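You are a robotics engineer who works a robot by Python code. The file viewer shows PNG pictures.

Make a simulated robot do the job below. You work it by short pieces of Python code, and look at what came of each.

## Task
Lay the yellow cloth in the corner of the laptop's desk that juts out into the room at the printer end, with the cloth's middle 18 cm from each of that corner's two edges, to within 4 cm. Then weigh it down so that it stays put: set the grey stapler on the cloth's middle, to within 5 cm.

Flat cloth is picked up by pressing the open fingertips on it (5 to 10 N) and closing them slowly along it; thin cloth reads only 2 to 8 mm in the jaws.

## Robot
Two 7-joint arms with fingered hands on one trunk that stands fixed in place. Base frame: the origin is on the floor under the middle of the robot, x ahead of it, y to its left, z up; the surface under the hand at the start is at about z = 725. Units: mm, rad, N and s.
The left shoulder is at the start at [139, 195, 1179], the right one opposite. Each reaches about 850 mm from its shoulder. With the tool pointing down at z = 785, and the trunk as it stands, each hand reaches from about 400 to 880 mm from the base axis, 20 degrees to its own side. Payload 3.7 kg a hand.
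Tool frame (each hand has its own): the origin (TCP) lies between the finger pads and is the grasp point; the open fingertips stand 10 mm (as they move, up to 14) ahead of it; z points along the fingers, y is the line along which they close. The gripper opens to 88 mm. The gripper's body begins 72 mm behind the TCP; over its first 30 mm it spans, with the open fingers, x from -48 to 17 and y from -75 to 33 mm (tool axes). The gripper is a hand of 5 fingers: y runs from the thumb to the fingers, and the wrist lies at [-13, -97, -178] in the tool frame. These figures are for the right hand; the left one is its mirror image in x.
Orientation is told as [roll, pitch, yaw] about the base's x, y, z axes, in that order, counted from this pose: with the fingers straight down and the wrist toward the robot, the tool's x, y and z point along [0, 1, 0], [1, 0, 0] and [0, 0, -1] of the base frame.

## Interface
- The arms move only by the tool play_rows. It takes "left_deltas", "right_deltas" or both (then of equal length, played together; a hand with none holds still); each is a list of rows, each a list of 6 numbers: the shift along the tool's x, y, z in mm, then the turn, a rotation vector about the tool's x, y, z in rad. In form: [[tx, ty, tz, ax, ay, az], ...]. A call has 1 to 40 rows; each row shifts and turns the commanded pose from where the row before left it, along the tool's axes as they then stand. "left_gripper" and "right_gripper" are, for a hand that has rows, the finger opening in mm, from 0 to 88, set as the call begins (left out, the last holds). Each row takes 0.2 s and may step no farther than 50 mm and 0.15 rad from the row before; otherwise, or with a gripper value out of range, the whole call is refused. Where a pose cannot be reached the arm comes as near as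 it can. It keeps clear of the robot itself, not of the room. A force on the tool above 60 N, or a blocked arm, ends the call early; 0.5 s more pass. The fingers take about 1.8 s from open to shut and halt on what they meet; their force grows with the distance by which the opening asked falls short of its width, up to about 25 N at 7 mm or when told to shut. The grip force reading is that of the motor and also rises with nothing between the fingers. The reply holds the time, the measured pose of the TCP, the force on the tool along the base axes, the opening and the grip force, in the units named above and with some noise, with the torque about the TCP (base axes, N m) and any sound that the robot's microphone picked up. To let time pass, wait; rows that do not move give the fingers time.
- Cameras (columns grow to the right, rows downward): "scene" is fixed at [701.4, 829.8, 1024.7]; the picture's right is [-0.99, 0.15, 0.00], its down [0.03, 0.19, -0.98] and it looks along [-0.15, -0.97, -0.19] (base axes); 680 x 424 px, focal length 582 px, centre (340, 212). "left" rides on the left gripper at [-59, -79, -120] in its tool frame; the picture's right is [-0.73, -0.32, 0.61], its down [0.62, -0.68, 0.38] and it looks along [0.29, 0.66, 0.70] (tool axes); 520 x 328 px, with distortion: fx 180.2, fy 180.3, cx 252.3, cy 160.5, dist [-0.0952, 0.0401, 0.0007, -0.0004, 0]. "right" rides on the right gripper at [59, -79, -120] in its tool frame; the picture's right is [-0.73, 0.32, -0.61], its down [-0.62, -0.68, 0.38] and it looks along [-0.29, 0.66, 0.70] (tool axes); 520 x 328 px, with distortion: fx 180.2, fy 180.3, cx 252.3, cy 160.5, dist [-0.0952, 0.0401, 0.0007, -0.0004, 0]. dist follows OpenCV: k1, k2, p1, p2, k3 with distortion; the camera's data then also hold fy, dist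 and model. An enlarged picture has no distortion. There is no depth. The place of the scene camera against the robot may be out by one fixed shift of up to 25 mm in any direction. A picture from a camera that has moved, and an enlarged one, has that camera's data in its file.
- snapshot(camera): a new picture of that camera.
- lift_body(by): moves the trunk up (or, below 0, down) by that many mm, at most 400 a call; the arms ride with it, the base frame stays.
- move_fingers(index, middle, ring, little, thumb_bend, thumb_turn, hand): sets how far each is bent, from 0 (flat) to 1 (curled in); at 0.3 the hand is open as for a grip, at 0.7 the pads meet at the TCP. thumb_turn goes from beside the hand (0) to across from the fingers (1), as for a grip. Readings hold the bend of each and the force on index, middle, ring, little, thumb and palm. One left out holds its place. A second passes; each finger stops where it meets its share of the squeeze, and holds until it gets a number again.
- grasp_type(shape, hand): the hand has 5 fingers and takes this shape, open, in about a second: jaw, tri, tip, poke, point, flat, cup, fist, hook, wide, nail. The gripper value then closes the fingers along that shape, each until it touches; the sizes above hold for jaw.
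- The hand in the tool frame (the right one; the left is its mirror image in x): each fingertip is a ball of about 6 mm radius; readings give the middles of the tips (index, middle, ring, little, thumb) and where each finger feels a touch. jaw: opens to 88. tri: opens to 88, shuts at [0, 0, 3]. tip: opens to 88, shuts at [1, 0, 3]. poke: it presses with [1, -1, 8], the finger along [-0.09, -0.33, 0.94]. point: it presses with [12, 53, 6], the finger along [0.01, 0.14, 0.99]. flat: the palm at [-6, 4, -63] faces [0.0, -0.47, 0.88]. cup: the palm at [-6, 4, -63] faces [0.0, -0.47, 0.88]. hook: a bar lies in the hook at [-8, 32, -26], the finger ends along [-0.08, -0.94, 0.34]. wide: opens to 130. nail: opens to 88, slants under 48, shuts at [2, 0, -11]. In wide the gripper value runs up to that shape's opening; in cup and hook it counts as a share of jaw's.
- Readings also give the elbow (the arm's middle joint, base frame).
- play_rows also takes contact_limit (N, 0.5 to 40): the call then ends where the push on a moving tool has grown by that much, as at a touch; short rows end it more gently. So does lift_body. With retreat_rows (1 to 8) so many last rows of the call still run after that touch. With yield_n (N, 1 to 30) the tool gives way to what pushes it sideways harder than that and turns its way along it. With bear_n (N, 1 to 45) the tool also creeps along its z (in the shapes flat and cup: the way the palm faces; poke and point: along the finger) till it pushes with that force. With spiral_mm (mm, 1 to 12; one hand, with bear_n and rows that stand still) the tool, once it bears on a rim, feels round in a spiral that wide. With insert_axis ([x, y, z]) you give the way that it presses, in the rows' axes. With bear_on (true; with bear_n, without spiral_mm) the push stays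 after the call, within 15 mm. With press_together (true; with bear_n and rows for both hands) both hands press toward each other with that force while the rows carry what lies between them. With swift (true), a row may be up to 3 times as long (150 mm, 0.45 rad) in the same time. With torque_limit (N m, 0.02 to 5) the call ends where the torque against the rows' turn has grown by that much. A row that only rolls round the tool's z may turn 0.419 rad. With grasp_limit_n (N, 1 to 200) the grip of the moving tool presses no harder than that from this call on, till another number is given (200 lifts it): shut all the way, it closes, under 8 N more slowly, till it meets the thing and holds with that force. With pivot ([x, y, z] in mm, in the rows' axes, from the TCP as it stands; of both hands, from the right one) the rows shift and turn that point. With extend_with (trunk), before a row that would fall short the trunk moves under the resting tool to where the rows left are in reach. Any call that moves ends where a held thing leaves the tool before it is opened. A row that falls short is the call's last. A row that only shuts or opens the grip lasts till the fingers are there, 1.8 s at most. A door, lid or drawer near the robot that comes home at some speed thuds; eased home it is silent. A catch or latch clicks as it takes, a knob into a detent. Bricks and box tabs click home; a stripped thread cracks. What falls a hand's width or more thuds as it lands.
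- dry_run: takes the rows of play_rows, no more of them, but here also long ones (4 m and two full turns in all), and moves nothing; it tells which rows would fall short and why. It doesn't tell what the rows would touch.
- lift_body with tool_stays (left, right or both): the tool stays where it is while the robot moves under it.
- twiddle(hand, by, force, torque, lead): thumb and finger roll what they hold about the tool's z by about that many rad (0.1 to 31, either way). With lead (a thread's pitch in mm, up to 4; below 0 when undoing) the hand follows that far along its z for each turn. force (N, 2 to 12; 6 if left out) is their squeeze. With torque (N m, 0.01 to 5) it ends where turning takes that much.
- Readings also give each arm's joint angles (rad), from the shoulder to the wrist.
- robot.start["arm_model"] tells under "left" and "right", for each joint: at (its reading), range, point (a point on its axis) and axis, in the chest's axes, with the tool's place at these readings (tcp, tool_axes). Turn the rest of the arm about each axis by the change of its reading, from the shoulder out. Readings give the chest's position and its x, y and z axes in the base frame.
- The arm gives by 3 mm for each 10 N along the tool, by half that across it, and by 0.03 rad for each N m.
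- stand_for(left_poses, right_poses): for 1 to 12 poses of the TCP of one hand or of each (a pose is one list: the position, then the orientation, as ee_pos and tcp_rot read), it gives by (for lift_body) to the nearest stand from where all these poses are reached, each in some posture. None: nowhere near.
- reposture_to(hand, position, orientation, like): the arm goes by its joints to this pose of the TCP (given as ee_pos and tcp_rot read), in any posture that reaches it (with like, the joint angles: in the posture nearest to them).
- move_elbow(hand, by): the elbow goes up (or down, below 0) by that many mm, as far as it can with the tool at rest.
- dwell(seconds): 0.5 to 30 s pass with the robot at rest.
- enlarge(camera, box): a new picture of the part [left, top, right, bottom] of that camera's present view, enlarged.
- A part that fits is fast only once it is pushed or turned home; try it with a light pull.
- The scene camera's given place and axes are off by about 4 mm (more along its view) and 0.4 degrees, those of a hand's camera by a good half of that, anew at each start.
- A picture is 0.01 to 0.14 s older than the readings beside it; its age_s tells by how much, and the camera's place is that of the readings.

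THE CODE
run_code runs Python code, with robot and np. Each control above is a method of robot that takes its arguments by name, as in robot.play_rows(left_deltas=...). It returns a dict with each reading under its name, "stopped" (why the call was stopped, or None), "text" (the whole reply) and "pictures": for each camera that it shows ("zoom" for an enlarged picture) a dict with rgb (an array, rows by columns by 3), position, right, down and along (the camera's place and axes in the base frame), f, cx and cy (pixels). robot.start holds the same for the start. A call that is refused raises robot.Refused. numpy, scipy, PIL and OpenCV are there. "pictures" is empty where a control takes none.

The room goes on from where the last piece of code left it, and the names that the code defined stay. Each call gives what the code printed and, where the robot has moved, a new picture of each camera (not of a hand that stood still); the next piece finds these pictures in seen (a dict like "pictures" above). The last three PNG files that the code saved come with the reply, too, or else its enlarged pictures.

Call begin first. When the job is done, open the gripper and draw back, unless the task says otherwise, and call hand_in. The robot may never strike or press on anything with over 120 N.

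Request:
begin()

```text
The code runs in /workdir/runs/start0.
time_s: 0.0
left_ee_pos: [472.8, 368.2, 999.6]
left_tcp_rot: [0.0, 0.0, 0.001]
left_ft_force: [-0.4, 0.5, -0.5]
left_moment: [-0.01, -0.02, 0.0]
left_opening: 87.5
left_grip_force: 0.1
left_shape: jaw
left_bend: [0.3, 0.3, 0.3, 0.3, 0.3, 0.97]
left_finger forces: [0.0, 0.0, 0.0, 0.0, 0.0, 0.0]
left_fingertips: [[-5.6, 49.3, 1.7], [8.9, 50.1, 3.1], [22.9, 50.2, 0.3], [36.1, 48.1, -15.8], [0.6, -49.9, 0.4]]
left_joint angles: [0.312, 0.805, 0.489, 2.356, 0.942, -1.787, 0.288]
left_elbow: [168.1, 442.9, 961.4]
right_ee_pos: [581.0, -77.3, 922.6]
right_tcp_rot: [0.001, -0.001, 0.001]
right_ft_force: [-0.1, -0.5, 0.4]
right_moment: [-0.02, 0.01, 0.01]
right_opening: 87.5
right_grip_force: 0.2
right_shape: jaw
right_bend: [0.3, 0.3, 0.3, 0.3, 0.3, 0.97]
right_finger forces: [0.0, 0.0, 0.0, 0.1, 0.0, 0.1]
right_fingertips: [[5.3, 49.0, 1.5], [-9.6, 50.0, 3.6], [-23.1, 50.0, 0.0], [-36.4, 48.1, -14.7], [-0.4, -50.3, 1.2]]
right_joint angles: [1.213, 0.618, -1.066, 2.108, -2.618, 1.662, -1.991]
right_elbow: [375.1, -368.2, 1015.9]
trunk travel left (down, up): [-200.0, 215.0]
chest position: [120.7, -0.6, 1184.4]
chest axes: [[0.954, 0.0, -0.2998], [0.0, 1.0, 0.0], [0.2998, 0.0, 0.954]]
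at 0 s; pictures: scene, right, left
```

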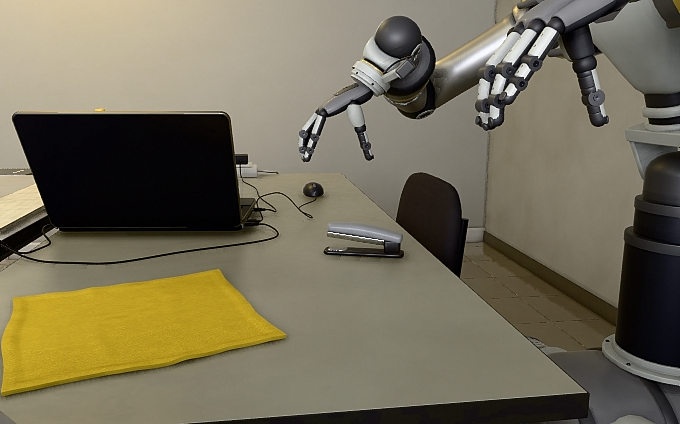

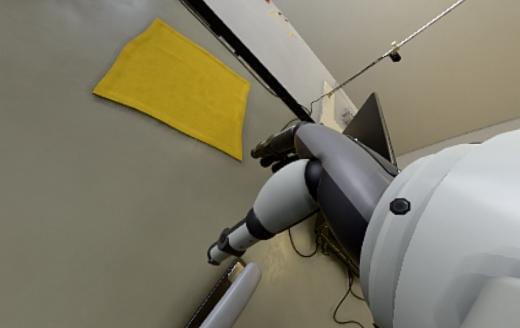

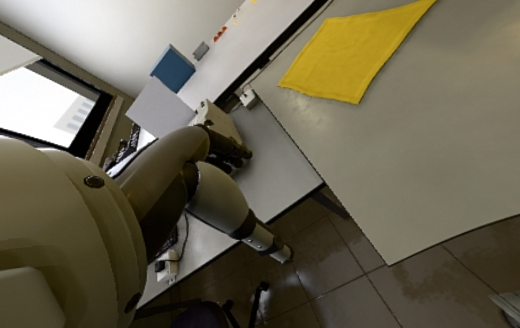

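```python
import numpy as np, cv2, json
from PIL import Image
s=robot.start
print(s.keys())
for k,p in s['pictures'].items():
    print(k,{a:(b if a!='rgb' else b.shape) for a,b in p.items()})
print(s['arm_model'])
for k,p in s['pictures'].items():
    Image.fromarray(p['rgb']).resize((p['rgb'].shape[1]*2,p['rgb'].shape[0]*2),Image.LANCZOS).save(f'start_{k}.png')
```

```text
dict_keys(['stopped', 'text', 'time_s', 'left_ee_pos', 'left_tcp_rot', 'left_ft_force', 'left_moment', 'left_opening', 'left_grip_force', 'left_shape', 'left_bend', 'left_finger forces', 'left_fingertips', 'left_joint angles', 'left_elbow', 'right_ee_pos', 'right_tcp_rot', 'right_ft_force', 'right_moment', 'right_opening', 'right_grip_force', 'right_shape', 'right_bend', 'right_finger forces', 'right_fingertips', 'right_joint angles', 'right_elbow', 'trunk travel left (down, up)', 'chest position', 'chest axes', 'pictures', 'arm_model'])
scene {'position': array([ 701.4,  829.8, 1024.7]), 'right': array([-0.9883,  0.1524,  0.    ]), 'down': array([ 0.0295,  0.1913, -0.9811]), 'along': array([-0.1495, -0.9696, -0.1935]), 'f': 582.5, 'cx': 340.0, 'cy': 212.0, 'age_s': 0.101, 'rgb': (424, 680, 3)}
right {'position': array([ 502.9,  -17.5, 1040.6]), 'right': array([ 0.3228, -0.7257,  0.6076]), 'down': array([-0.6809, -0.624 , -0.3836]), 'along': array([ 0.6575, -0.2899, -0.6955]), 'f': 180.2, 'cx': 252.3, 'cy': 160.5, 'fy': 180.3, 'dist': array([-0.0952,  0.0401,  0.0007, -0.0004,  0.    ]), 'model': 'radial', 'age_s': 0.108, 'rgb': (328, 520, 3)}
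left {'position': array([ 393.7,  308. , 1120.2]), 'right': array([-0.3247, -0.7252, -0.6071]), 'down': array([-0.6796,  0.6254, -0.3836]), 'along': array([ 0.6579,  0.288 , -0.6958]), 'f': 180.2, 'cx': 252.3, 'cy': 160.5, 'fy': 180.3, 'dist': array([-0.0952,  0.0401,  0.0007, -0.0004,  0.    ]), 'model': 'radial', 'age_s': 0.106, 'rgb': (328, 520, 3)}
{'left': {'at': [0.31172, 0.80372, 0.48922, 2.35567, 0.94265, -1.78652, 0.28885], 'range': [[-1.15192, 2.96706], [-0.40143, 2.56563], [-2.56563, 2.56563], [0.03491, 2.51327], [-2.86234, 2.86234], [-2.00713, 2.00713], [-3.00197, 3.00197]], 'point': [[20.0, 125.0, 0.0], [20.0, 195.0, 0.0], [41.3, 266.9, -66.0], [112.9, 444.4, -202.1], [169.5, 439.2, -116.4], [246.9, 381.1, 68.7], [291.6, 381.1, 36.7]], 'axis': [[0.0, -1.0, 0.0], [0.9518, 0.0, 0.3067], [-0.2129, -0.72, 0.6606], [0.6421, -0.6126, -0.4608], [-0.3705, 0.2782, -0.8862], [-0.1656, -0.9586, -0.2317], [-0.8135, 0.0, 0.5816]], 'slides': [False, False, False, False, False, False, False], 'tcp': [392.6, 368.5, -71.9], 'tool_axes': [[-0.0001, 1.0, -0.0001], [0.954, 0.0001, 0.2996], [0.2996, 0.0, -0.954]]}, 'right': {'at': [1.21318, 0.61697, -1.06587, 2.10783, -2.61817, 1.6619, -1.99055], 'range': [[-1.15192, 2.96706], [-0.40143, 2.56563], [-2.56563, 2.56563], [0.03491, 2.51327], [-2.86234, 2.86234], [-2.00713, 2.00713], [-3.00197, 3.00197]], 'point': [[20.0, -125.0, 0.0], [20.0, -195.0, 0.0], [96.3, -252.8, -28.5], [293.6, -366.1, -86.7], [339.1, -280.7, -52.2], [373.0, -90.7, 27.9], [417.7, -90.7, -4.1]], 'axis': [[0.0, -1.0, 0.0], [-0.35, 0.0, -0.9368], [0.764, -0.5786, -0.2855], [0.0441, -0.3946, 0.9178], [0.1621, 0.9094, 0.3831], [-0.531, 0.4076, -0.7429], [0.8135, -0.0001, -0.5816]], 'slides': [False, False, False, False, False, False, False], 'tcp': [518.7, -78.2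, -112.8], 'tool_axes': [[0.0001, 1.0, 0.0], [0.954, -0.0001, 0.2997], [0.2997, 0.0, -0.954]]}}
at 0 s; pictures: start_scene.png, start_right.png, start_left.png
```

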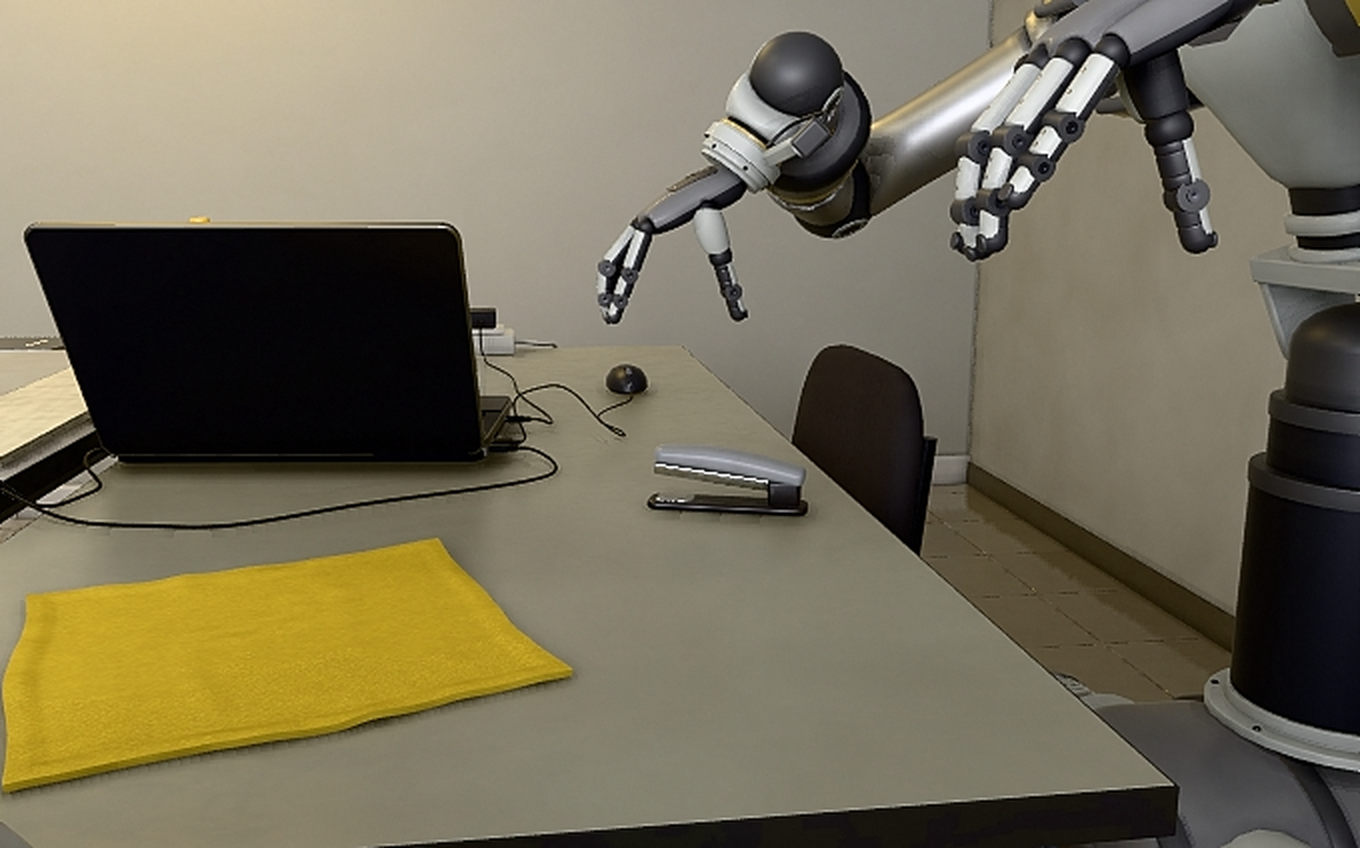

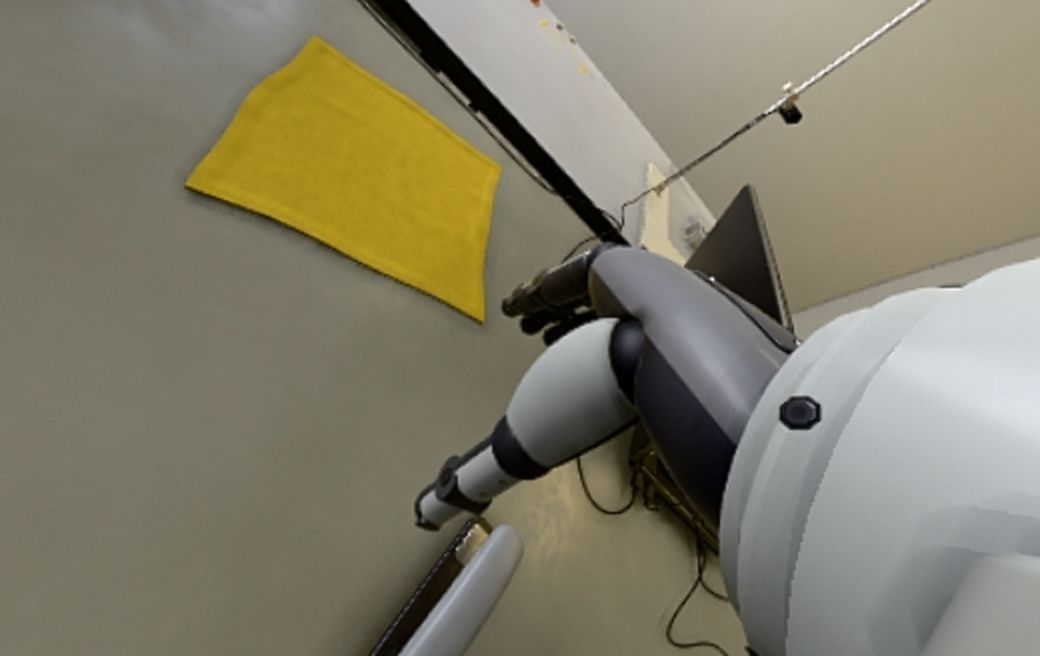

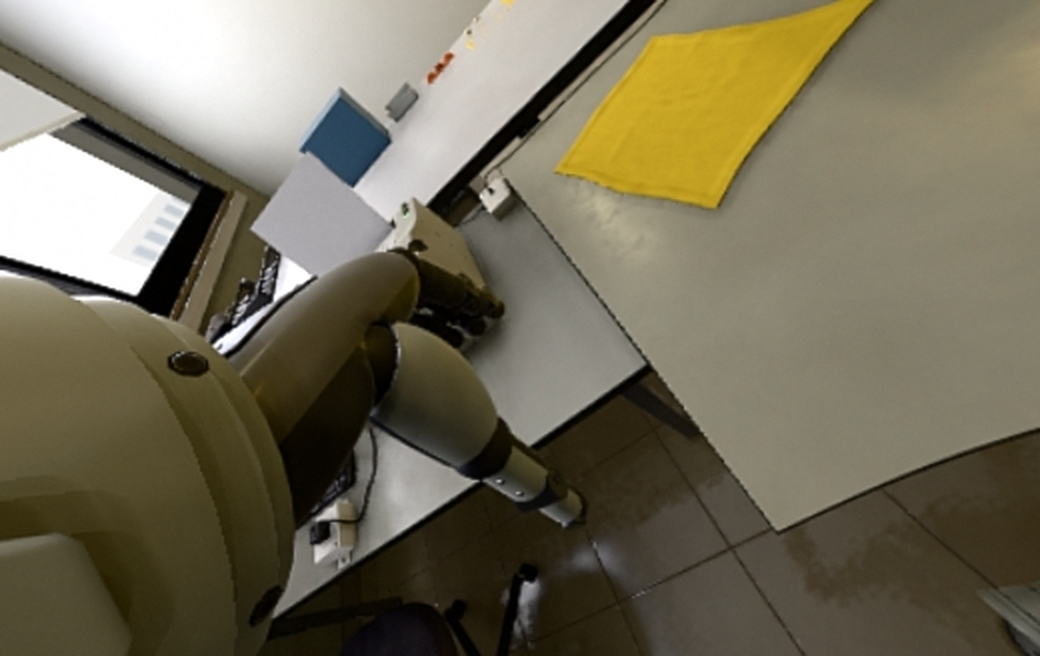

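```python
from scipy.spatial.transform import Rotation as Rot
def ray(p,u,v):
    f=p['f']; fy=p.get('fy',f)
    if 'dist' in p and p['dist'] is not None and np.any(np.array(p['dist'])!=0):
        K=np.array([[f,0,p['cx']],[0,fy,p['cy']],[0,0,1.]])
        xy=cv2.undistortPointsIter(np.array([[[u,v]]],float),K,np.array(p['dist'],float),None,None,(cv2.TERM_CRITERIA_COUNT|cv2.TERM_CRITERIA_EPS,100,1e-9))[0,0]
    else:
        xy=[(u-p['cx'])/f,(v-p['cy'])/fy]
    d=np.array(p['along'])+xy[0]*np.array(p['right'])+xy[1]*np.array(p['down'])
    return np.array(p['position'],float),d/np.linalg.norm(d)
def onz(p,u,v,z=725):
    o,d=ray(p,u,v); return o+d*(z-o[2])/d[2]
def proj(p,X):
    X=np.atleast_2d(np.array(X,float))-np.array(p['position'])
    c=np.stack([X@np.array(p['right']),X@np.array(p['down']),X@np.array(p['along'])],1)
    f=p['f']; fy=p.get('fy',f)
    K=np.array([[f,0,p['cx']],[0,fy,p['cy']],[0,0,1.]])
    d=np.array(p['dist'],float) if 'dist' in p and p['dist'] is not None else np.zeros(5)
    return cv2.projectPoints(c,np.zeros(3),np.zeros(3),K,d)[0][:,0]
def tri(obs):
    A=np.zeros((3,3));b=np.zeros(3)
    rs=[ray(*o) for o in obs]
    for o,d in rs:
        M=np.eye(3)-np.outer(d,d);A+=M;b+=M@o
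    X=np.linalg.solve(A,b)
    return X,[float(np.linalg.norm(np.cross(X-o,d))) for o,d in rs]
np.set_printoptions(precision=1,suppress=True)
P0=s['pictures']
S,R_,L_=P0['scene'],P0['right'],P0['left']
for n,uv in dict(corner=(1177,786),edgefar=(683,346),edgemid=(920,556),endedge=(380,846),c1=(573,670),c2=(440,539),c3=(27,594),c4=(3,786),st1=(648,508),st2=(807,514)).items():
    print('S',n,onz(S,uv[0]/2,uv[1]/2))
for n,uv in dict(corner=(778,531),e1=(1036,430),e2=(505,178),e3=(650,366),c1=(716,208),c4=(556,170),c3=(650,38)).items():
    print('L',n,onz(L_,uv[0]/2,uv[1]/2))
for n,uv in dict(c1=(185,186),c4=(315,36),c3=(501,166),c2=(483,323)).items():
    print('R',n,onz(R_,uv[0]/2,uv[1]/2))
print(tri([(L_,358,104),(R_,92.5,93),(S,286.5,335)]))
print(tri([(L_,278,85),(R_,157.5,18),(S,1.5,393)]))
print(tri([(L_,325,19),(R_,250.5,83),(S,13.5,297)]))
print(tri([(L_,389,265.5),(S,588.5,393)]))
```

```text
S corner [363.5 321.6 725. ]
S edgefar [  340.2 -1472.9   725. ]
S edgemid [357.3 -71.8 725. ]
S endedge [764.6 316.8 725. ]
S c1 [662.1 124.3 725. ]
S c2 [ 760.2 -183.9  725. ]
S c3 [1065.3  -84.5  725. ]
S c4 [962.4 229.2 725. ]
S st1 [ 565. -259.  725.]
S st2 [ 417.7 -214.3  725. ]
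L corner [387.8 333.2 725. ]
L e1 [386.6 169.6 725. ]
L e2 [1072.6  333.7  725. ]
L e3 [568.2 335.8 725. ]
L c1 [679.9 157.7 725. ]
L c4 [967.5 254.3 725. ]
L c3 [1066.5  -27.8  725. ]
R c1 [680.1 163.6 725. ]
R c4 [967.3 264.8 725. ]
R c3 [1065.9  -23.1  725. ]
R c2 [ 775.6 -124.9  725. ]
(array([668.8, 159.2, 739.2]), [3.9246453564928934, 5.025678633112596, 4.743042786633732])
(array([950.9, 255.1, 736.8]), [0.8239925421677307, 0.7465261444553007, 1.0383899475792358])
(array([1040. ,  -19.6,  742. ]), [5.0744232590548695, 3.8992295913005193, 4.074326152302101])
(array([381.9, 336.3, 735.6]), [7.157931564306477, 7.15793156430645])
at 0 s; pictures: none, as the robot has not moved
```

```python
def save(p,name,k=1):
    im=Image.fromarray(p['rgb'])
    if k!=1: im=im.resize((int(im.width*k),int(im.height*k)),Image.LANCZOS)
    im.save(name)
z1=robot.enlarge(camera='scene',box=[0,230,310,424])['pictures']['zoom']; save(z1,'z1.png',1.5)
z2=robot.enlarge(camera='scene',box=[305,205,425,280])['pictures']['zoom']; save(z2,'z2.png',1.5)
z3=robot.enlarge(camera='right',box=[70,0,330,170])['pictures']['zoom']; save(z3,'z3.png',1.5)
for z in (z1,z2,z3): print({a:(b if a!='rgb' else b.shape) for a,b in z.items()})
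```

```text
{'position': array([ 701.4,  829.8, 1024.7]), 'right': array([-1. ,  0.2,  0. ]), 'down': array([ 0. ,  0.2, -1. ]), 'along': array([-0.1, -1. , -0.2]), 'f': 1273.0, 'cx': 743.1, 'cy': -39.3, 'age_s': 0.101, 'rgb': (424, 680, 3)}
{'position': array([ 701.4,  829.8, 1024.7]), 'right': array([-1. ,  0.2,  0. ]), 'down': array([ 0. ,  0.2, -1. ]), 'along': array([-0.1, -1. , -0.2]), 'f': 3292.9, 'cx': 198.7, 'cy': 39.6, 'age_s': 0.101, 'rgb': (424, 680, 3)}
{'position': array([ 502.9,  -17.5, 1040.6]), 'right': array([ 0.3, -0.7,  0.6]), 'down': array([-0.7, -0.6, -0.4]), 'along': array([ 0.7, -0.3, -0.7]), 'f': 327.5, 'cx': 360.1, 'cy': 309.4, 'age_s': 0.108, 'rgb': (327, 520, 3)}
at 0 s; pictures: z1.png, z2.png, z3.png
```

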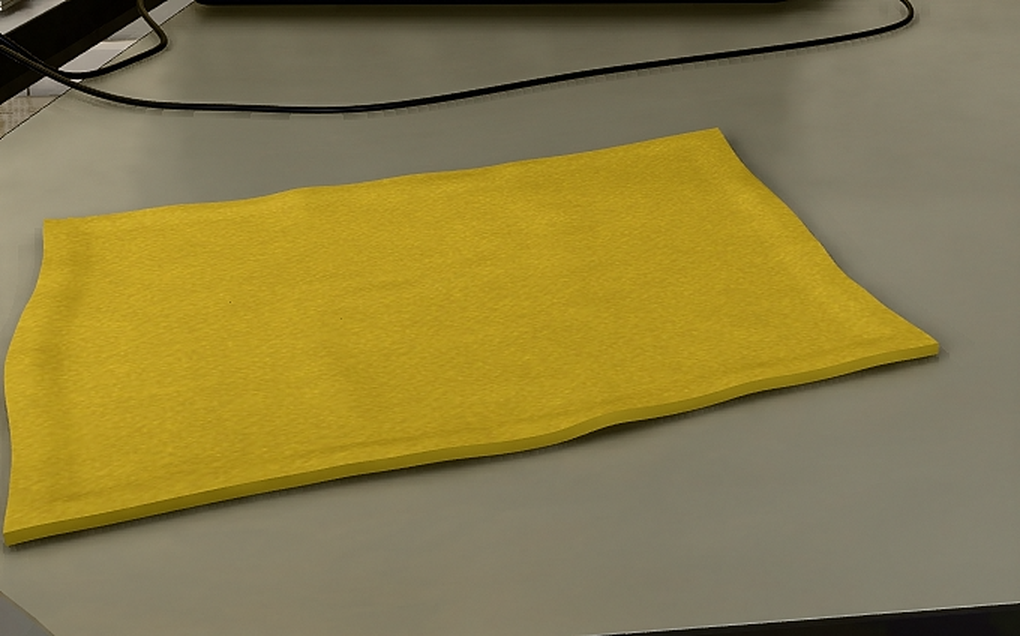

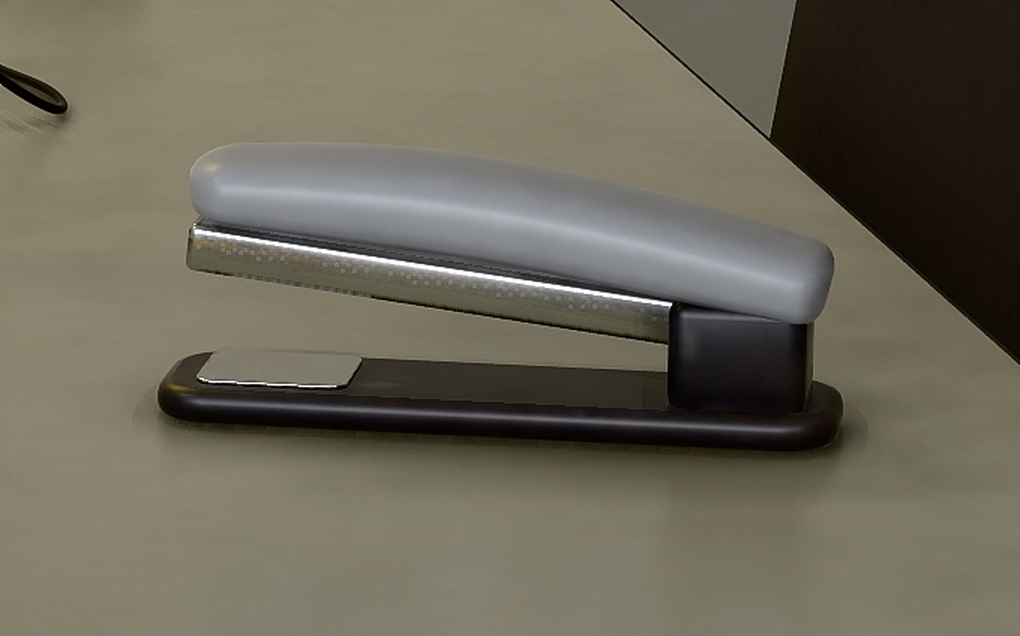

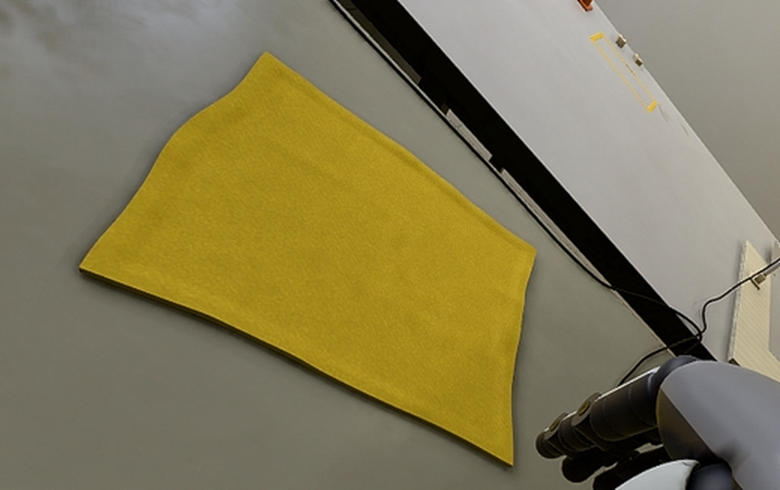

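```python
np.set_printoptions(precision=3,suppress=True)
R0=np.array([[0,1,0],[1,0,0],[0,0,-1.]]).T
def Rof(rpy): return Rot.from_euler('xyz',rpy).as_matrix()@R0
st={'r':robot.start}
def pose(h):
    r=st['r']; return np.array(r[h+'_ee_pos'],float),Rof(r[h+'_tcp_rot'])
def rows_between(p0,Ra,p1,Rb,n):
    rv=Rot.from_matrix(Ra.T@Rb).as_rotvec()
    rows=[];R=Ra.copy();dp=(np.array(p1,float)-p0)/n
    for i in range(n):
        rows.append([*(R.T@dp),*(rv/n)]); R=R@Rot.from_rotvec(rv/n).as_matrix()
    return [[float(x) for x in r] for r in rows]
def nsteps(p0,Ra,p1,Rb,step,ast):
    return max(1,int(np.ceil(max(np.linalg.norm(np.array(p1)-p0)/step,np.linalg.norm(Rot.from_matrix(Ra.T@Rb).as_rotvec())/ast))))
def plan(targets,step=25,ast=0.08,starts=None):
    # targets: {hand:[(pos,rpy),...]}
    cur={h:(starts[h] if starts else pose(h)) for h in targets}
    out={h:[] for h in targets}
    for i in range(len(next(iter(targets.values())))):
        tg={h:(np.array(targets[h][i][0],float),Rof(targets[h][i][1])) for h in targets}
        n=max(nsteps(*cur[h],*tg[h],step,ast) for h in targets)
        for h in targets:
            out[h]+=rows_between(*cur[h],*tg[h],n); cur[h]=tg[h]
    return {h+'_deltas':v for h,v in out.items()}
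def show(r,hands=('left','right')):
    print('t',r.get('time_s'),'stopped',r.get('stopped'))
    for h in hands:
        if h+'_ee_pos' in r:
            print(h,'pos',r[h+'_ee_pos'],'rot',r[h+'_tcp_rot'],'F',r[h+'_ft_force'],'open',r[h+'_opening'],'grip',r[h+'_grip_force'],'ff',r[h+'_finger forces'],'elbow',r[h+'_elbow'])
def upd(r):
    d=dict(st['r']); d.update(r); st['r']=d; return r
def go(targets,step=25,ast=0.08,quiet=False,**kw):
    r=upd(robot.play_rows(**plan(targets,step,ast),**kw))
    if not quiet: show(r)
    return r
def dry(targets,step=45,ast=0.14):
    print(robot.dry_run(**plan(targets,step,ast))['text'])
C0=np.array([866.5,68]); th0=np.radians(19.1)
def hp(C,th,z,a=105,b=110):
    u=np.array([np.cos(th),np.sin(th)]);v=np.array([-u[1],u[0]])
    return ([*(C-a*u+b*v),z],[0,0,th]),([*(C-a*u-b*v),z],[0,0,th])
C1=np.array([567,154.])
seq=[hp(C0,th0,860),hp(C0,th0,738),hp(C1,0,738),hp(C1,0,860)]
print(seq)
dry({'left':[q[0] for q in seq],'right':[q[1] for q in seq]})
```

```text
[(([np.float64(731.2863953357579), np.float64(137.58650094452247), 860], [0, 0, np.float64(0.33335788713091696)]), ([np.float64(803.2743331111607), np.float64(-70.30225973013431), 860], [0, 0, np.float64(0.33335788713091696)])), (([np.float64(731.2863953357579), np.float64(137.58650094452247), 738], [0, 0, np.float64(0.33335788713091696)]), ([np.float64(803.2743331111607), np.float64(-70.30225973013431), 738], [0, 0, np.float64(0.33335788713091696)])), (([np.float64(462.0), np.float64(264.0), 738], [0, 0, 0]), ([np.float64(462.0), np.float64(44.0), 738], [0, 0, 0])), (([np.float64(462.0), np.float64(264.0), 860], [0, 0, 0]), ([np.float64(462.0), np.float64(44.0), 860], [0, 0, 0]))]
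every row is in reach
left fingertips at the last pose, as now bent (base frame): [[511.0, 259.0, 857.0], [512.0, 273.0, 856.0], [512.0, 287.0, 859.0], [510.0, 300.0, 875.0], [412.0, 264.0, 859.0]]
right fingertips at the last pose, as now bent (base frame): [[511.0, 48.0, 857.0], [512.0, 34.0, 856.0], [512.0, 20.0, 859.0], [510.0, 7.0, 875.0], [412.0, 43.0, 858.0]]
at 0 s; pictures: scene
```

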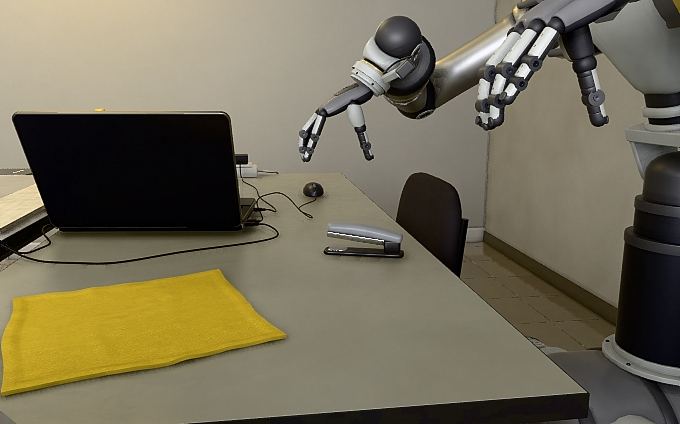

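```python
q=hp(C0,th0,870)
r=go({'left':[q[0]],'right':[q[1]]},step=22,left_gripper=44,right_gripper=44)
print(r['left_fingertips'],r['right_fingertips'],r['chest position'])
P1=r['pictures']
for k in P1: save(P1[k],f'p_{k}.png',2)
```

```text
t 4.2 stopped None
left pos [732.0, 137.0, 868.7] rot [0.003, 0.004, 0.328] F [-0.4, 0.2, 0.6] open 44.3 grip 0.1 ff [0.0, 0.1, 0.1, 0.0, 0.0, 0.0] elbow [378.8, 255.6, 953.8]
right pos [802.6, -71.1, 869.1] rot [-0.001, 0.003, 0.329] F [-0.2, -0.7, -0.7] open 44.2 grip 0.1 ff [0.0, 0.0, 0.0, 0.0, 0.0, 0.0] elbow [442.4, -259.5, 1056.5]
[[-4.5, 27.7, 3.0], [8.8, 28.0, 3.0], [23.5, 29.4, -0.4], [36.4, 30.1, -10.1], [0.6, -28.6, 1.6]] [[5.8, 27.9, 2.9], [-9.3, 28.1, 2.8], [-23.4, 28.4, 0.9], [-36.3, 29.4, -9.5], [0.1, -28.7, 1.9]] [120.8, 0.1, 1184.0]
at 4 s; pictures: scene, right, left
```

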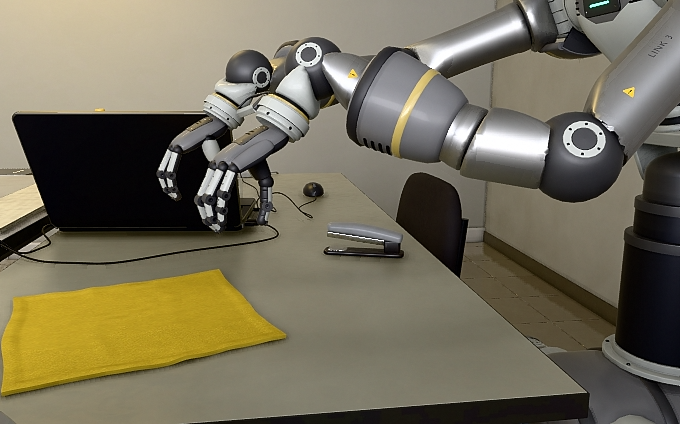

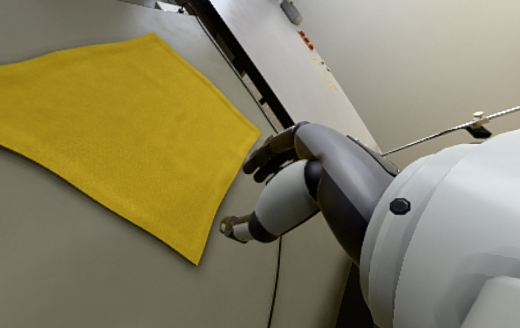

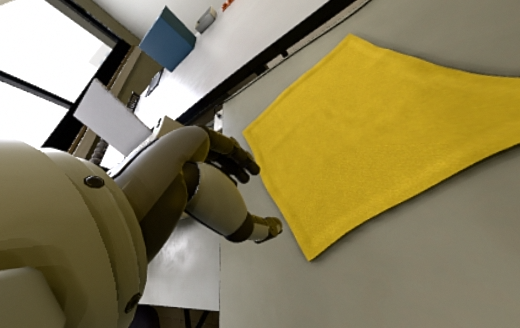

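```python
print(tri([(P1['left'],309,260),(L_,358,104),(R_,92.5,93)]))
print(tri([(P1['right'],197,264),(R_,241.5,161.5)]))
print(tri([(P1['right'],261,132),(P1['left'],351,34),(L_,325,19),(R_,250.5,83)]))
print(tri([(P1['right'],154,32),(P1['left'],243,133),(L_,278,85),(R_,157.5,18)]))
def ortho(p,z=730,xr=(330,1130),yr=(-300,400),sc=1.0,marks=(),grid=100):
    xs=np.arange(xr[1],xr[0],-1/sc); ys=np.arange(yr[1],yr[0],-1/sc)
    Y,X=np.meshgrid(ys,xs)
    W=np.stack([X.ravel(),Y.ravel(),np.full(X.size,z)],1)
    D=W-np.array(p['position'])
    c=np.stack([D@np.array(p['right']),D@np.array(p['down']),D@np.array(p['along'])],1)
    x=c[:,0]/c[:,2];y=c[:,1]/c[:,2]
    d=np.array(p['dist'],float) if p.get('dist') is not None else np.zeros(5)
    r2=x*x+y*y;k=1+d[0]*r2+d[1]*r2**2+d[4]*r2**3
    xd=x*k+2*d[2]*x*y+d[3]*(r2+2*x*x); yd=y*k+d[2]*(r2+2*y*y)+2*d[3]*x*y
    u=p['f']*xd+p['cx'];v=p.get('fy',p['f'])*yd+p['cy']
    u[c[:,2]<1]=-10
    im=cv2.remap(p['rgb'],u.reshape(X.shape).astype('f4'),v.reshape(X.shape).astype('f4'),cv2.INTER_LINEAR)
    raw=im.copy()
    px=lambda x,y:(int(round((yr[1]-y)*sc)),int(round((xr[1]-x)*sc)))
    if grid:
        for gx in range(int(np.ceil(xr[0]/grid))*grid,xr[1],grid):
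            cv2.line(im,px(gx,yr[0]),px(gx,yr[1]),(0,160,200),1); cv2.putText(im,str(gx),px(gx+3,yr[1]-2),0,0.4,(255,255,255),1)
        for gy in range(int(np.ceil(yr[0]/grid))*grid,yr[1],grid):
            cv2.line(im,px(xr[0],gy),px(xr[1],gy),(0,160,200),1); cv2.putText(im,str(gy),px(xr[1]-12/sc,gy-2),0,0.4,(255,255,255),1)
    for m in marks: cv2.circle(im,px(m[0],m[1]),4,(255,0,0),-1)
    return im,raw,X,Y
def tips(h):
    p,R=pose(h); return p+np.array(st['r'][h+'_fingertips'])@R.T
mk=list(tips('left'))+list(tips('right'))
Image.fromarray(np.hstack([ortho(P1['left'],marks=mk)[0],ortho(P1['right'],marks=mk)[0]])).save('o1.png')
Image.fromarray(np.hstack([ortho(L_,z=725,marks=mk)[0],ortho(R_,z=725,marks=mk)[0]])).save('o0.png')
```

```text
Traceback (most recent call last):
  File "code6", line 2, in <module>
    print(tri([(P1['left'],309,260),(L_,358,104),(R_,92.5,93)]))
                ~~^^^^^^^^
KeyError: 'left'
at 4 s; pictures: none, as the robot has not moved
```

```python
print(P1.keys(),seen.keys())
def snap(): return {c:robot.snapshot(camera=c)['pictures'][c] for c in ('scene','left','right')}
P1=snap()
print(tri([(P1['left'],309,260),(L_,358,104),(R_,92.5,93)]))
print(tri([(P1['right'],197,264),(R_,241.5,161.5)]))
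print(tri([(P1['right'],261,132),(P1['left'],351,34),(L_,325,19),(R_,250.5,83)]))
print(tri([(P1['right'],154,32),(P1['left'],243,133),(L_,278,85),(R_,157.5,18)]))
def ortho(p,z=730,xr=(330,1130),yr=(-300,400),sc=1.0,marks=(),grid=100):
    xs=np.arange(xr[1],xr[0],-1/sc); ys=np.arange(yr[1],yr[0],-1/sc)
    Y,X=np.meshgrid(ys,xs)
    W=np.stack([X.ravel(),Y.ravel(),np.full(X.size,z)],1)
    D=W-np.array(p['position'])
    c=np.stack([D@np.array(p['right']),D@np.array(p['down']),D@np.array(p['along'])],1)
    x=c[:,0]/c[:,2];y=c[:,1]/c[:,2]
    d=np.array(p['dist'],float) if p.get('dist') is not None else np.zeros(5)
    r2=x*x+y*y;k=1+d[0]*r2+d[1]*r2**2+d[4]*r2**3
    xd=x*k+2*d[2]*x*y+d[3]*(r2+2*x*x); yd=y*k+d[2]*(r2+2*y*y)+2*d[3]*x*y
    u=p['f']*xd+p['cx'];v=p.get('fy',p['f'])*yd+p['cy']
    u[c[:,2]<1]=-10
    im=cv2.remap(p['rgb'],u.reshape(X.shape).astype('f4'),v.reshape(X.shape).astype('f4'),cv2.INTER_LINEAR)
    raw=im.copy()
    px=lambda x,y:(int(round((yr[1]-y)*sc)),int(round((xr[1]-x)*sc)))
    if grid:
        for gx in range(int(np.ceil(xr[0]/grid))*grid,xr[1],grid):
            cv2.line(im,px(gx,yr[0]),px(gx,yr[1]),(0,160,200),1); cv2.putText(im,str(gx),px(gx+3,yr[1]-2),0,0.4,(255,255,255),1)
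        for gy in range(int(np.ceil(yr[0]/grid))*grid,yr[1],grid):
            cv2.line(im,px(xr[0],gy),px(xr[1],gy),(0,160,200),1); cv2.putText(im,str(gy),px(xr[1]-12/sc,gy-2),0,0.4,(255,255,255),1)
    for m in marks: cv2.circle(im,px(m[0],m[1]),4,(255,0,0),-1)
    return im,raw,X,Y
def tips(h):
    p,R=pose(h); return p+np.array(st['r'][h+'_fingertips'])@R.T
mk=list(tips('left'))+list(tips('right'))
Image.fromarray(np.hstack([ortho(P1['left'],marks=mk)[0],ortho(P1['right'],marks=mk)[0]])).save('o1.png')
Image.fromarray(np.hstack([ortho(L_,z=725,marks=mk)[0],ortho(R_,z=725,marks=mk)[0]])).save('o0.png')
```

```text
dict_keys([]) dict_keys(['scene', 'right', 'left'])
(array([678.958, 159.578, 727.803]), [2.075387530057607, 1.2637987559364021, 2.3014513668269276])
(array([ 775.64 , -125.009,  725.028]), [0.09066766589655276, 0.09066766589648116])
(array([1054.109,  -24.147,  731.435]), [1.0673406023557028, 4.3715692750151085, 2.2850743560417826, 1.1375065125116368])
(array([954.326, 255.531, 734.394]), [1.7377372539363773, 1.9907368541025086, 0.26479206242216397, 1.1397863335241367])
code7:21: RuntimeWarning: overflow encountered in cast
  im=cv2.remap(p['rgb'],u.reshape(X.shape).astype('f4'),v.reshape(X.shape).astype('f4'),cv2.INTER_LINEAR)
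at 4 s; pictures: o1.png, o0.png
```

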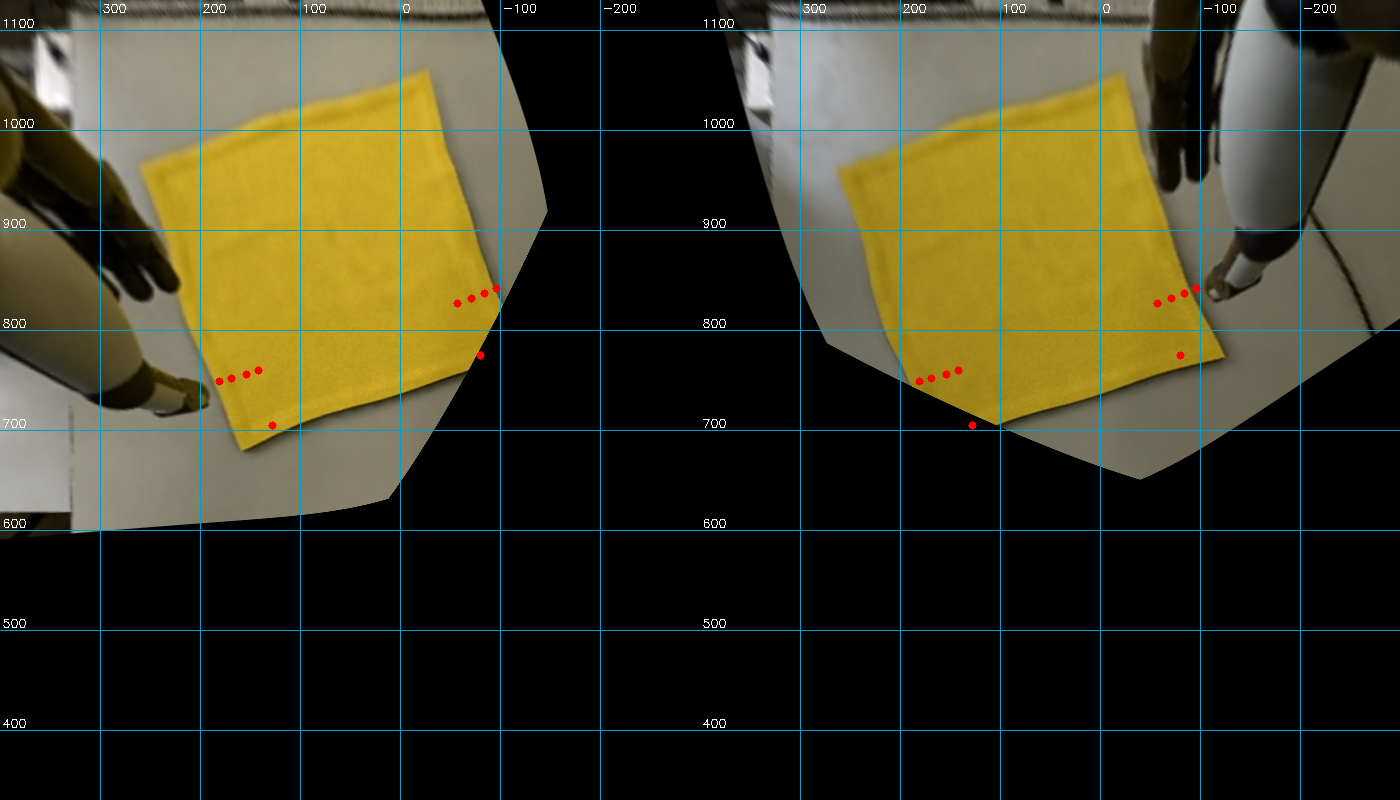

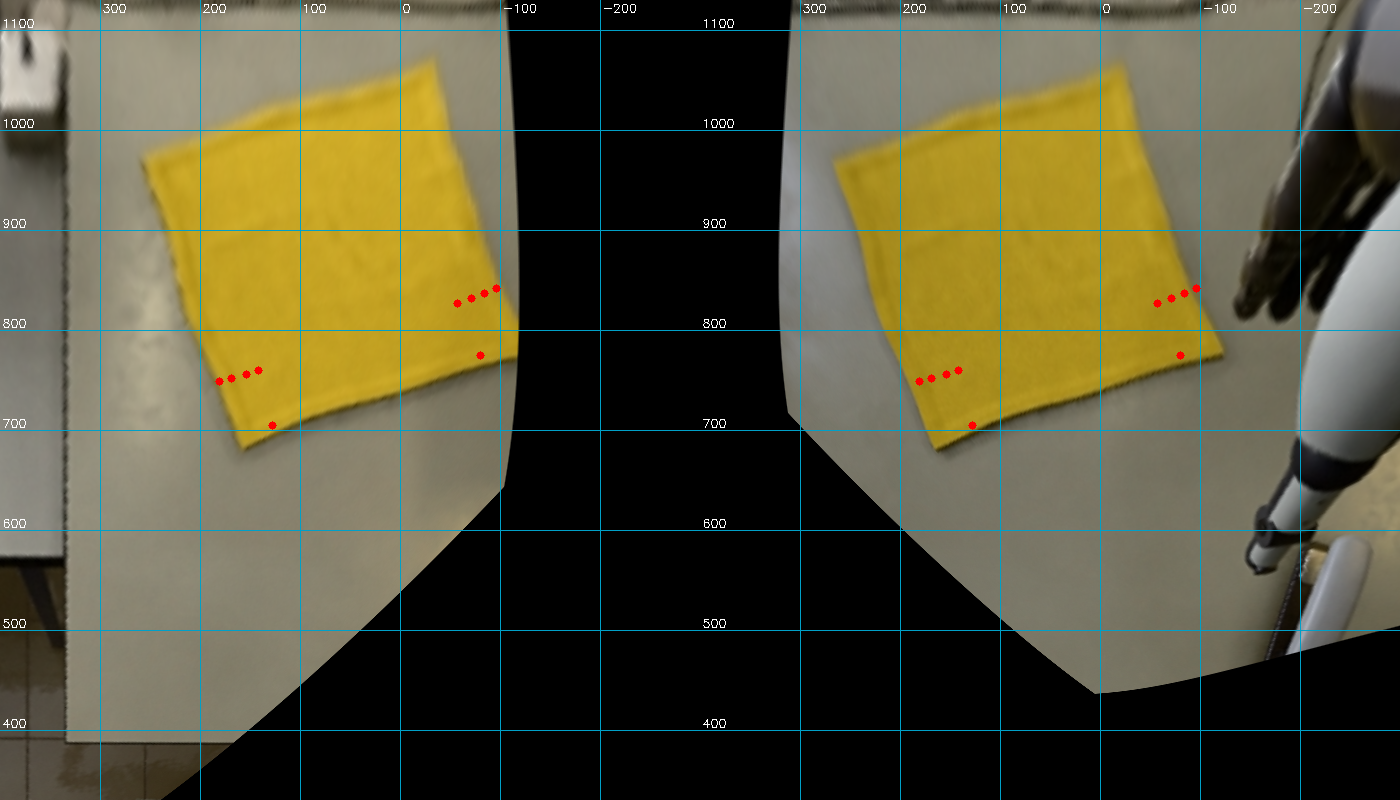

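```python
C0=np.array([868,67.]); th0=np.radians(18.5)
A_,B_=98,105
q=hp(C0,th0,790,A_,B_); q2=hp(C0,th0,756,A_,B_)
r=go({'left':[q[0]],'right':[q[1]]},step=15)
r=go({'left':[q2[0]],'right':[q2[1]]},step=5,contact_limit=4)
print(r['text'])
```

```text
t 5.7 stopped None
left pos [743.1, 136.7, 791.8] rot [-0.002, -0.004, 0.33] F [-0.3, -1.1, 0.2] open 44.3 grip 0.0 ff [0.0, 0.1, 0.0, 0.0, 0.0, 0.0] elbow [366.4, 245.3, 938.3]
right pos [807.1, -64.5, 789.9] rot [-0.001, 0.001, 0.329] F [0.0, -0.2, -1.0] open 44.2 grip 0.1 ff [0.0, 0.1, 0.0, 0.0, 0.1, 0.0] elbow [440.4, -220.5, 1038.1]
t 7.9 stopped None
left pos [741.1, 134.2, 755.4] rot [-0.001, -0.001, 0.321] F [-0.9, 0.6, -0.4] open 44.3 grip 0.2 ff [0.1, 0.0, 0.0, 0.0, 0.0, 0.0] elbow [361.8, 240.9, 934.7]
right pos [811.8, -63.6, 757.5] rot [0.006, -0.003, 0.32] F [-0.2, 0.0, -0.4] open 44.2 grip 0.1 ff [0.0, 0.0, 0.0, 0.0, 0.0, 0.2] elbow [450.4, -184.1, 1056.2]
time_s: 7.9
left_ee_pos: [741.1, 134.2, 755.4]
left_tcp_rot: [-0.001, -0.001, 0.321]
left_ft_force: [-0.9, 0.6, -0.4]
left_moment: [-0.01, 0.01, 0.02]
left_opening: 44.3
left_grip_force: 0.2
left_shape: jaw
left_bend: [0.5, 0.5, 0.49, 0.5, 0.5, 1.0]
left_finger forces: [0.1, 0.0, 0.0, 0.0, 0.0, 0.0]
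left_fingertips: [[-4.5, 27.7, 3.0], [8.8, 28.0, 3.0], [23.5, 29.4, -0.4], [36.4, 30.1, -10.1], [0.6, -28.6, 1.6]]
left_joint angles: [0.97, 0.192, -0.618, 1.168, 0.026, -1.201, 0.86]
left_elbow: [361.8, 240.9, 934.7]
right_ee_pos: [811.8, -63.6, 757.5]
right_tcp_rot: [0.006, -0.003, 0.32]
right_ft_force: [-0.2, 0.0, -0.4]
right_moment: [-0.05, -0.02, 0.0]
right_opening: 44.2
right_grip_force: 0.1
right_shape: jaw
right_bend: [0.5, 0.5, 0.5, 0.5, 0.5, 1.0]
right_finger forces: [0.0, 0.0, 0.0, 0.0, 0.0, 0.2]
right_fingertips: [[5.8, 27.9, 2.9], [-9.3, 28.1, 2.8], [-23.4, 28.4, 0.9], [-36.3, 29.4, -9.5], [0.1, -28.7, 1.9]]
right_joint angles: [1.511, 0.063, -1.726, 0.424, -1.642, 0.52, -3.016]
right_elbow: [450.4, -184.1, 1056.2]
left joints allow a turn about the tool's z of: [1.571, -1.047]
right joints allow a turn about the tool's z of: [0.0, 0.0]
trunk travel left (down, up): [-200.0, 215.0]
chest position: [120.4, 0.4, 1184.4]
chest axes: [[0.9537, -0.0002, -0.3007], [0.0001, 1.0, -0.0003], [0.3007, 0.0003, 0.9537]]
at 8 s; pictures: scene, right, left
```

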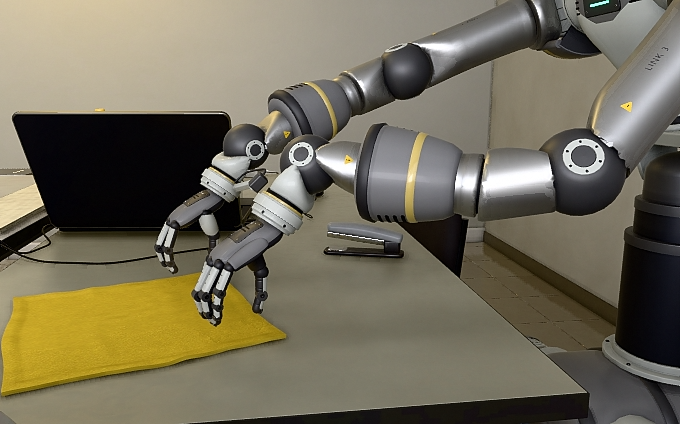

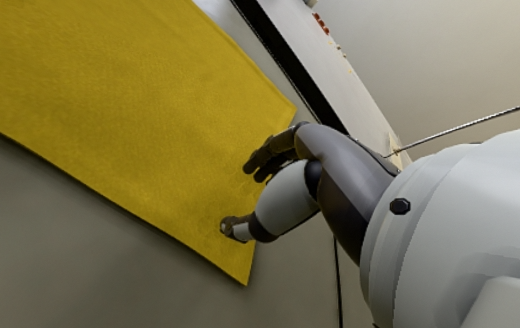

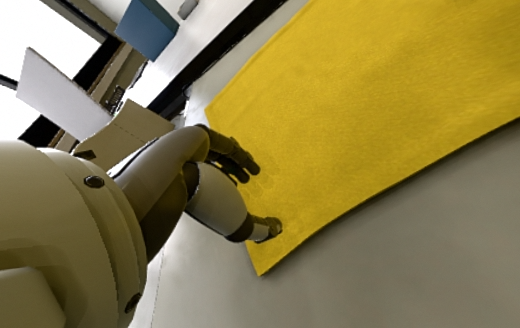

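```python
q=hp(C0,th0,795,A_,B_)
r=go({'left':[q[0]],'right':[q[1]]},step=10)
r=upd(robot.lift_body(by=-50,tool_stays='both')); show(r)
for k in ('left_joint angles','right_joint angles','chest position','chest axes'): print(k,r[k])
seq=[hp(C0,th0,736,A_,B_),hp(C1,0,736,A_,B_),hp(C1,0,860,A_,B_)]
dry({'left':[q[0] for q in seq],'right':[q[1] for q in seq]},step=20)
```

```text
t 9.2 stopped None
left pos [740.6, 137.5, 795.4] rot [-0.003, -0.003, 0.324] F [-0.4, -0.8, -0.3] open 44.3 grip 0.0 ff [0.1, 0.1, 0.0, 0.0, 0.0, 0.0] elbow [368.2, 249.5, 942.4]
right pos [807.0, -63.8, 793.7] rot [-0.005, -0.002, 0.321] F [-0.1, -0.5, -0.4] open 44.2 grip 0.0 ff [0.0, 0.0, 0.0, 0.1, 0.0, 0.0] elbow [461.5, -225.3, 1091.8]
t 10.7 stopped None
left pos [740.9, 136.7, 795.5] rot [-0.002, -0.003, 0.321] F [-0.3, -0.6, -0.3] open 44.3 grip 0.0 ff [0.0, 0.0, 0.0, 0.0, 0.0, 0.0] elbow [391.0, 264.6, 876.3]
right pos [806.5, -62.6, 794.1] rot [-0.004, -0.002, 0.321] F [0.2, -0.7, -0.3] open 44.2 grip 0.1 ff [0.1, 0.0, 0.0, 0.1, 0.0, 0.1] elbow [499.2, -287.7, 1092.5]
left_joint angles [1.08, 0.264, -0.553, 1.576, 0.058, -1.534, 0.813]
right_joint angles [1.953, 0.365, -1.955, 1.173, -1.974, 0.634, -2.334]
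chest position [162.9, 0.1, 1136.9]
chest axes [[0.8957, 0.0, -0.4446], [0.0, 1.0, 0.0], [0.4446, 0.0, 0.8957]]
left hand would fall short: row 25, 26, 27, 28 (row 25: joint 4 at its end (1 is at the shoulder); short by 17.0 mm and 0.0 rad; the last pose is in reach with the trunk moved by 50.0 mm; with extend_with the robot looks for a place from which the rows are in reach)
left fingertips at the last pose, as now bent (base frame): [[497.0, 254.0, 858.0], [497.0, 268.0, 858.0], [498.0, 282.0, 861.0], [499.0, 295.0, 871.0], [440.0, 259.0, 859.0]]
right fingertips at the last pose, as now bent (base frame): [[497.0, 52.0, 857.0], [497.0, 38.0, 857.0], [497.0, 24.0, 860.0], [499.0, 11.0, 870.0], [440.0, 47.0, 858.0]]
at 11 s; pictures: scene, right, left
```

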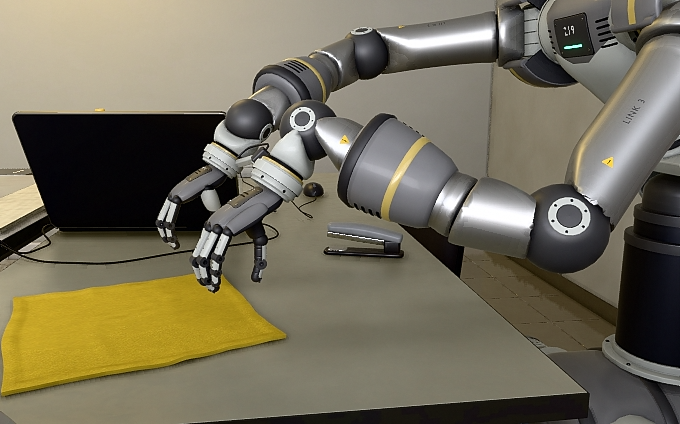

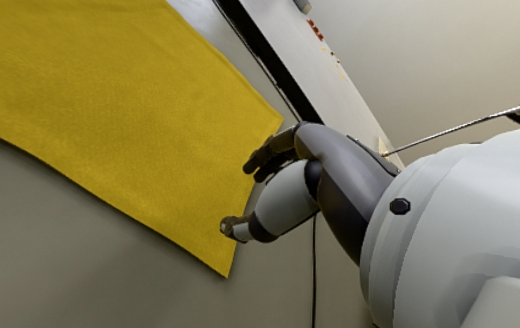

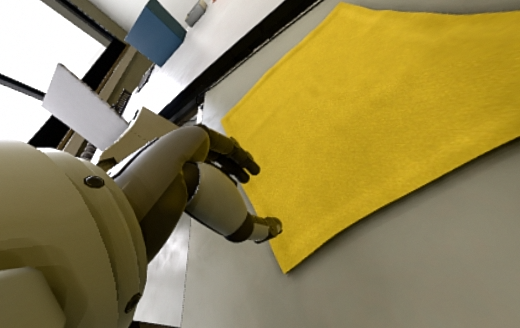

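```python
r=upd(robot.lift_body(by=15,tool_stays='both'))
r=upd(robot.move_elbow(hand='left',by=50)); show(r)
q=hp(C0,th0,752,A_,B_)
r=go({'left':[q[0]],'right':[q[1]]},step=8)
q=hp(C0,th0,732,A_,B_)
r=go({'left':[q[0]],'right':[q[1]]},step=1.5,contact_limit=2.5)
for k in ('left_joint angles','right_joint angles','chest position'): print(k,r[k])
```

```text
t 13.0 stopped None
left pos [741.2, 136.4, 793.9] rot [0.001, 0.003, 0.323] F [-0.9, -0.2, 0.8] open 44.3 grip 0.1 ff [0.0, 0.1, 0.0, 0.0, 0.0, 0.1] elbow [414.8, 320.0, 948.8]
right pos [806.2, -63.9, 792.9] rot [-0.004, 0.0, 0.321] F [-0.1, 0.1, 0.4] open 44.2 grip 0.0 ff [0.0, 0.0, 0.1, 0.1, 0.0, 0.0] elbow [491.0, -272.4, 1096.3]
t 14.7 stopped None
left pos [741.3, 134.1, 752.2] rot [0.003, 0.003, 0.321] F [-0.2, -0.2, -0.1] open 44.3 grip 0.1 ff [0.1, 0.1, 0.1, 0.0, 0.0, 0.0] elbow [406.6, 306.8, 933.0]
right pos [808.9, -62.4, 753.6] rot [0.001, -0.003, 0.327] F [-0.7, -0.9, -1.0] open 44.2 grip 0.0 ff [0.0, 0.0, 0.0, 0.0, 0.1, 0.0] elbow [484.3, -256.6, 1068.4]
t 18.1 stopped stopped in row 14 (right hand): the force on the tool changed by as much as was asked; the commanded pose now lies on the row's line, as far along as the tool got
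left pos [741.3, 136.4, 738.4] rot [-0.001, -0.005, 0.32] F [0.5, 0.5, 0.3] open 44.3 grip 0.0 ff [0.1, 0.0, 0.1, 0.1, 0.1, 0.1] elbow [399.9, 302.6, 929.5]
right pos [808.4, -64.9, 737.9] rot [0.001, -0.003, 0.327] F [0.1, 0.0, 2.3] open 44.2 grip 0.1 ff [0.0, 0.0, 0.0, 0.1, 0.1, 0.1] elbow [488.3, -252.3, 1056.7]
left_joint angles [1.187, 0.417, -0.977, 1.381, 0.253, -1.283, 1.134]
right_joint angles [1.758, 0.258, -1.962, 0.904, -1.897, 0.501, -2.485]
chest position [150.2, 0.4, 1149.8]
at 18 s; pictures: scene, right, left
```

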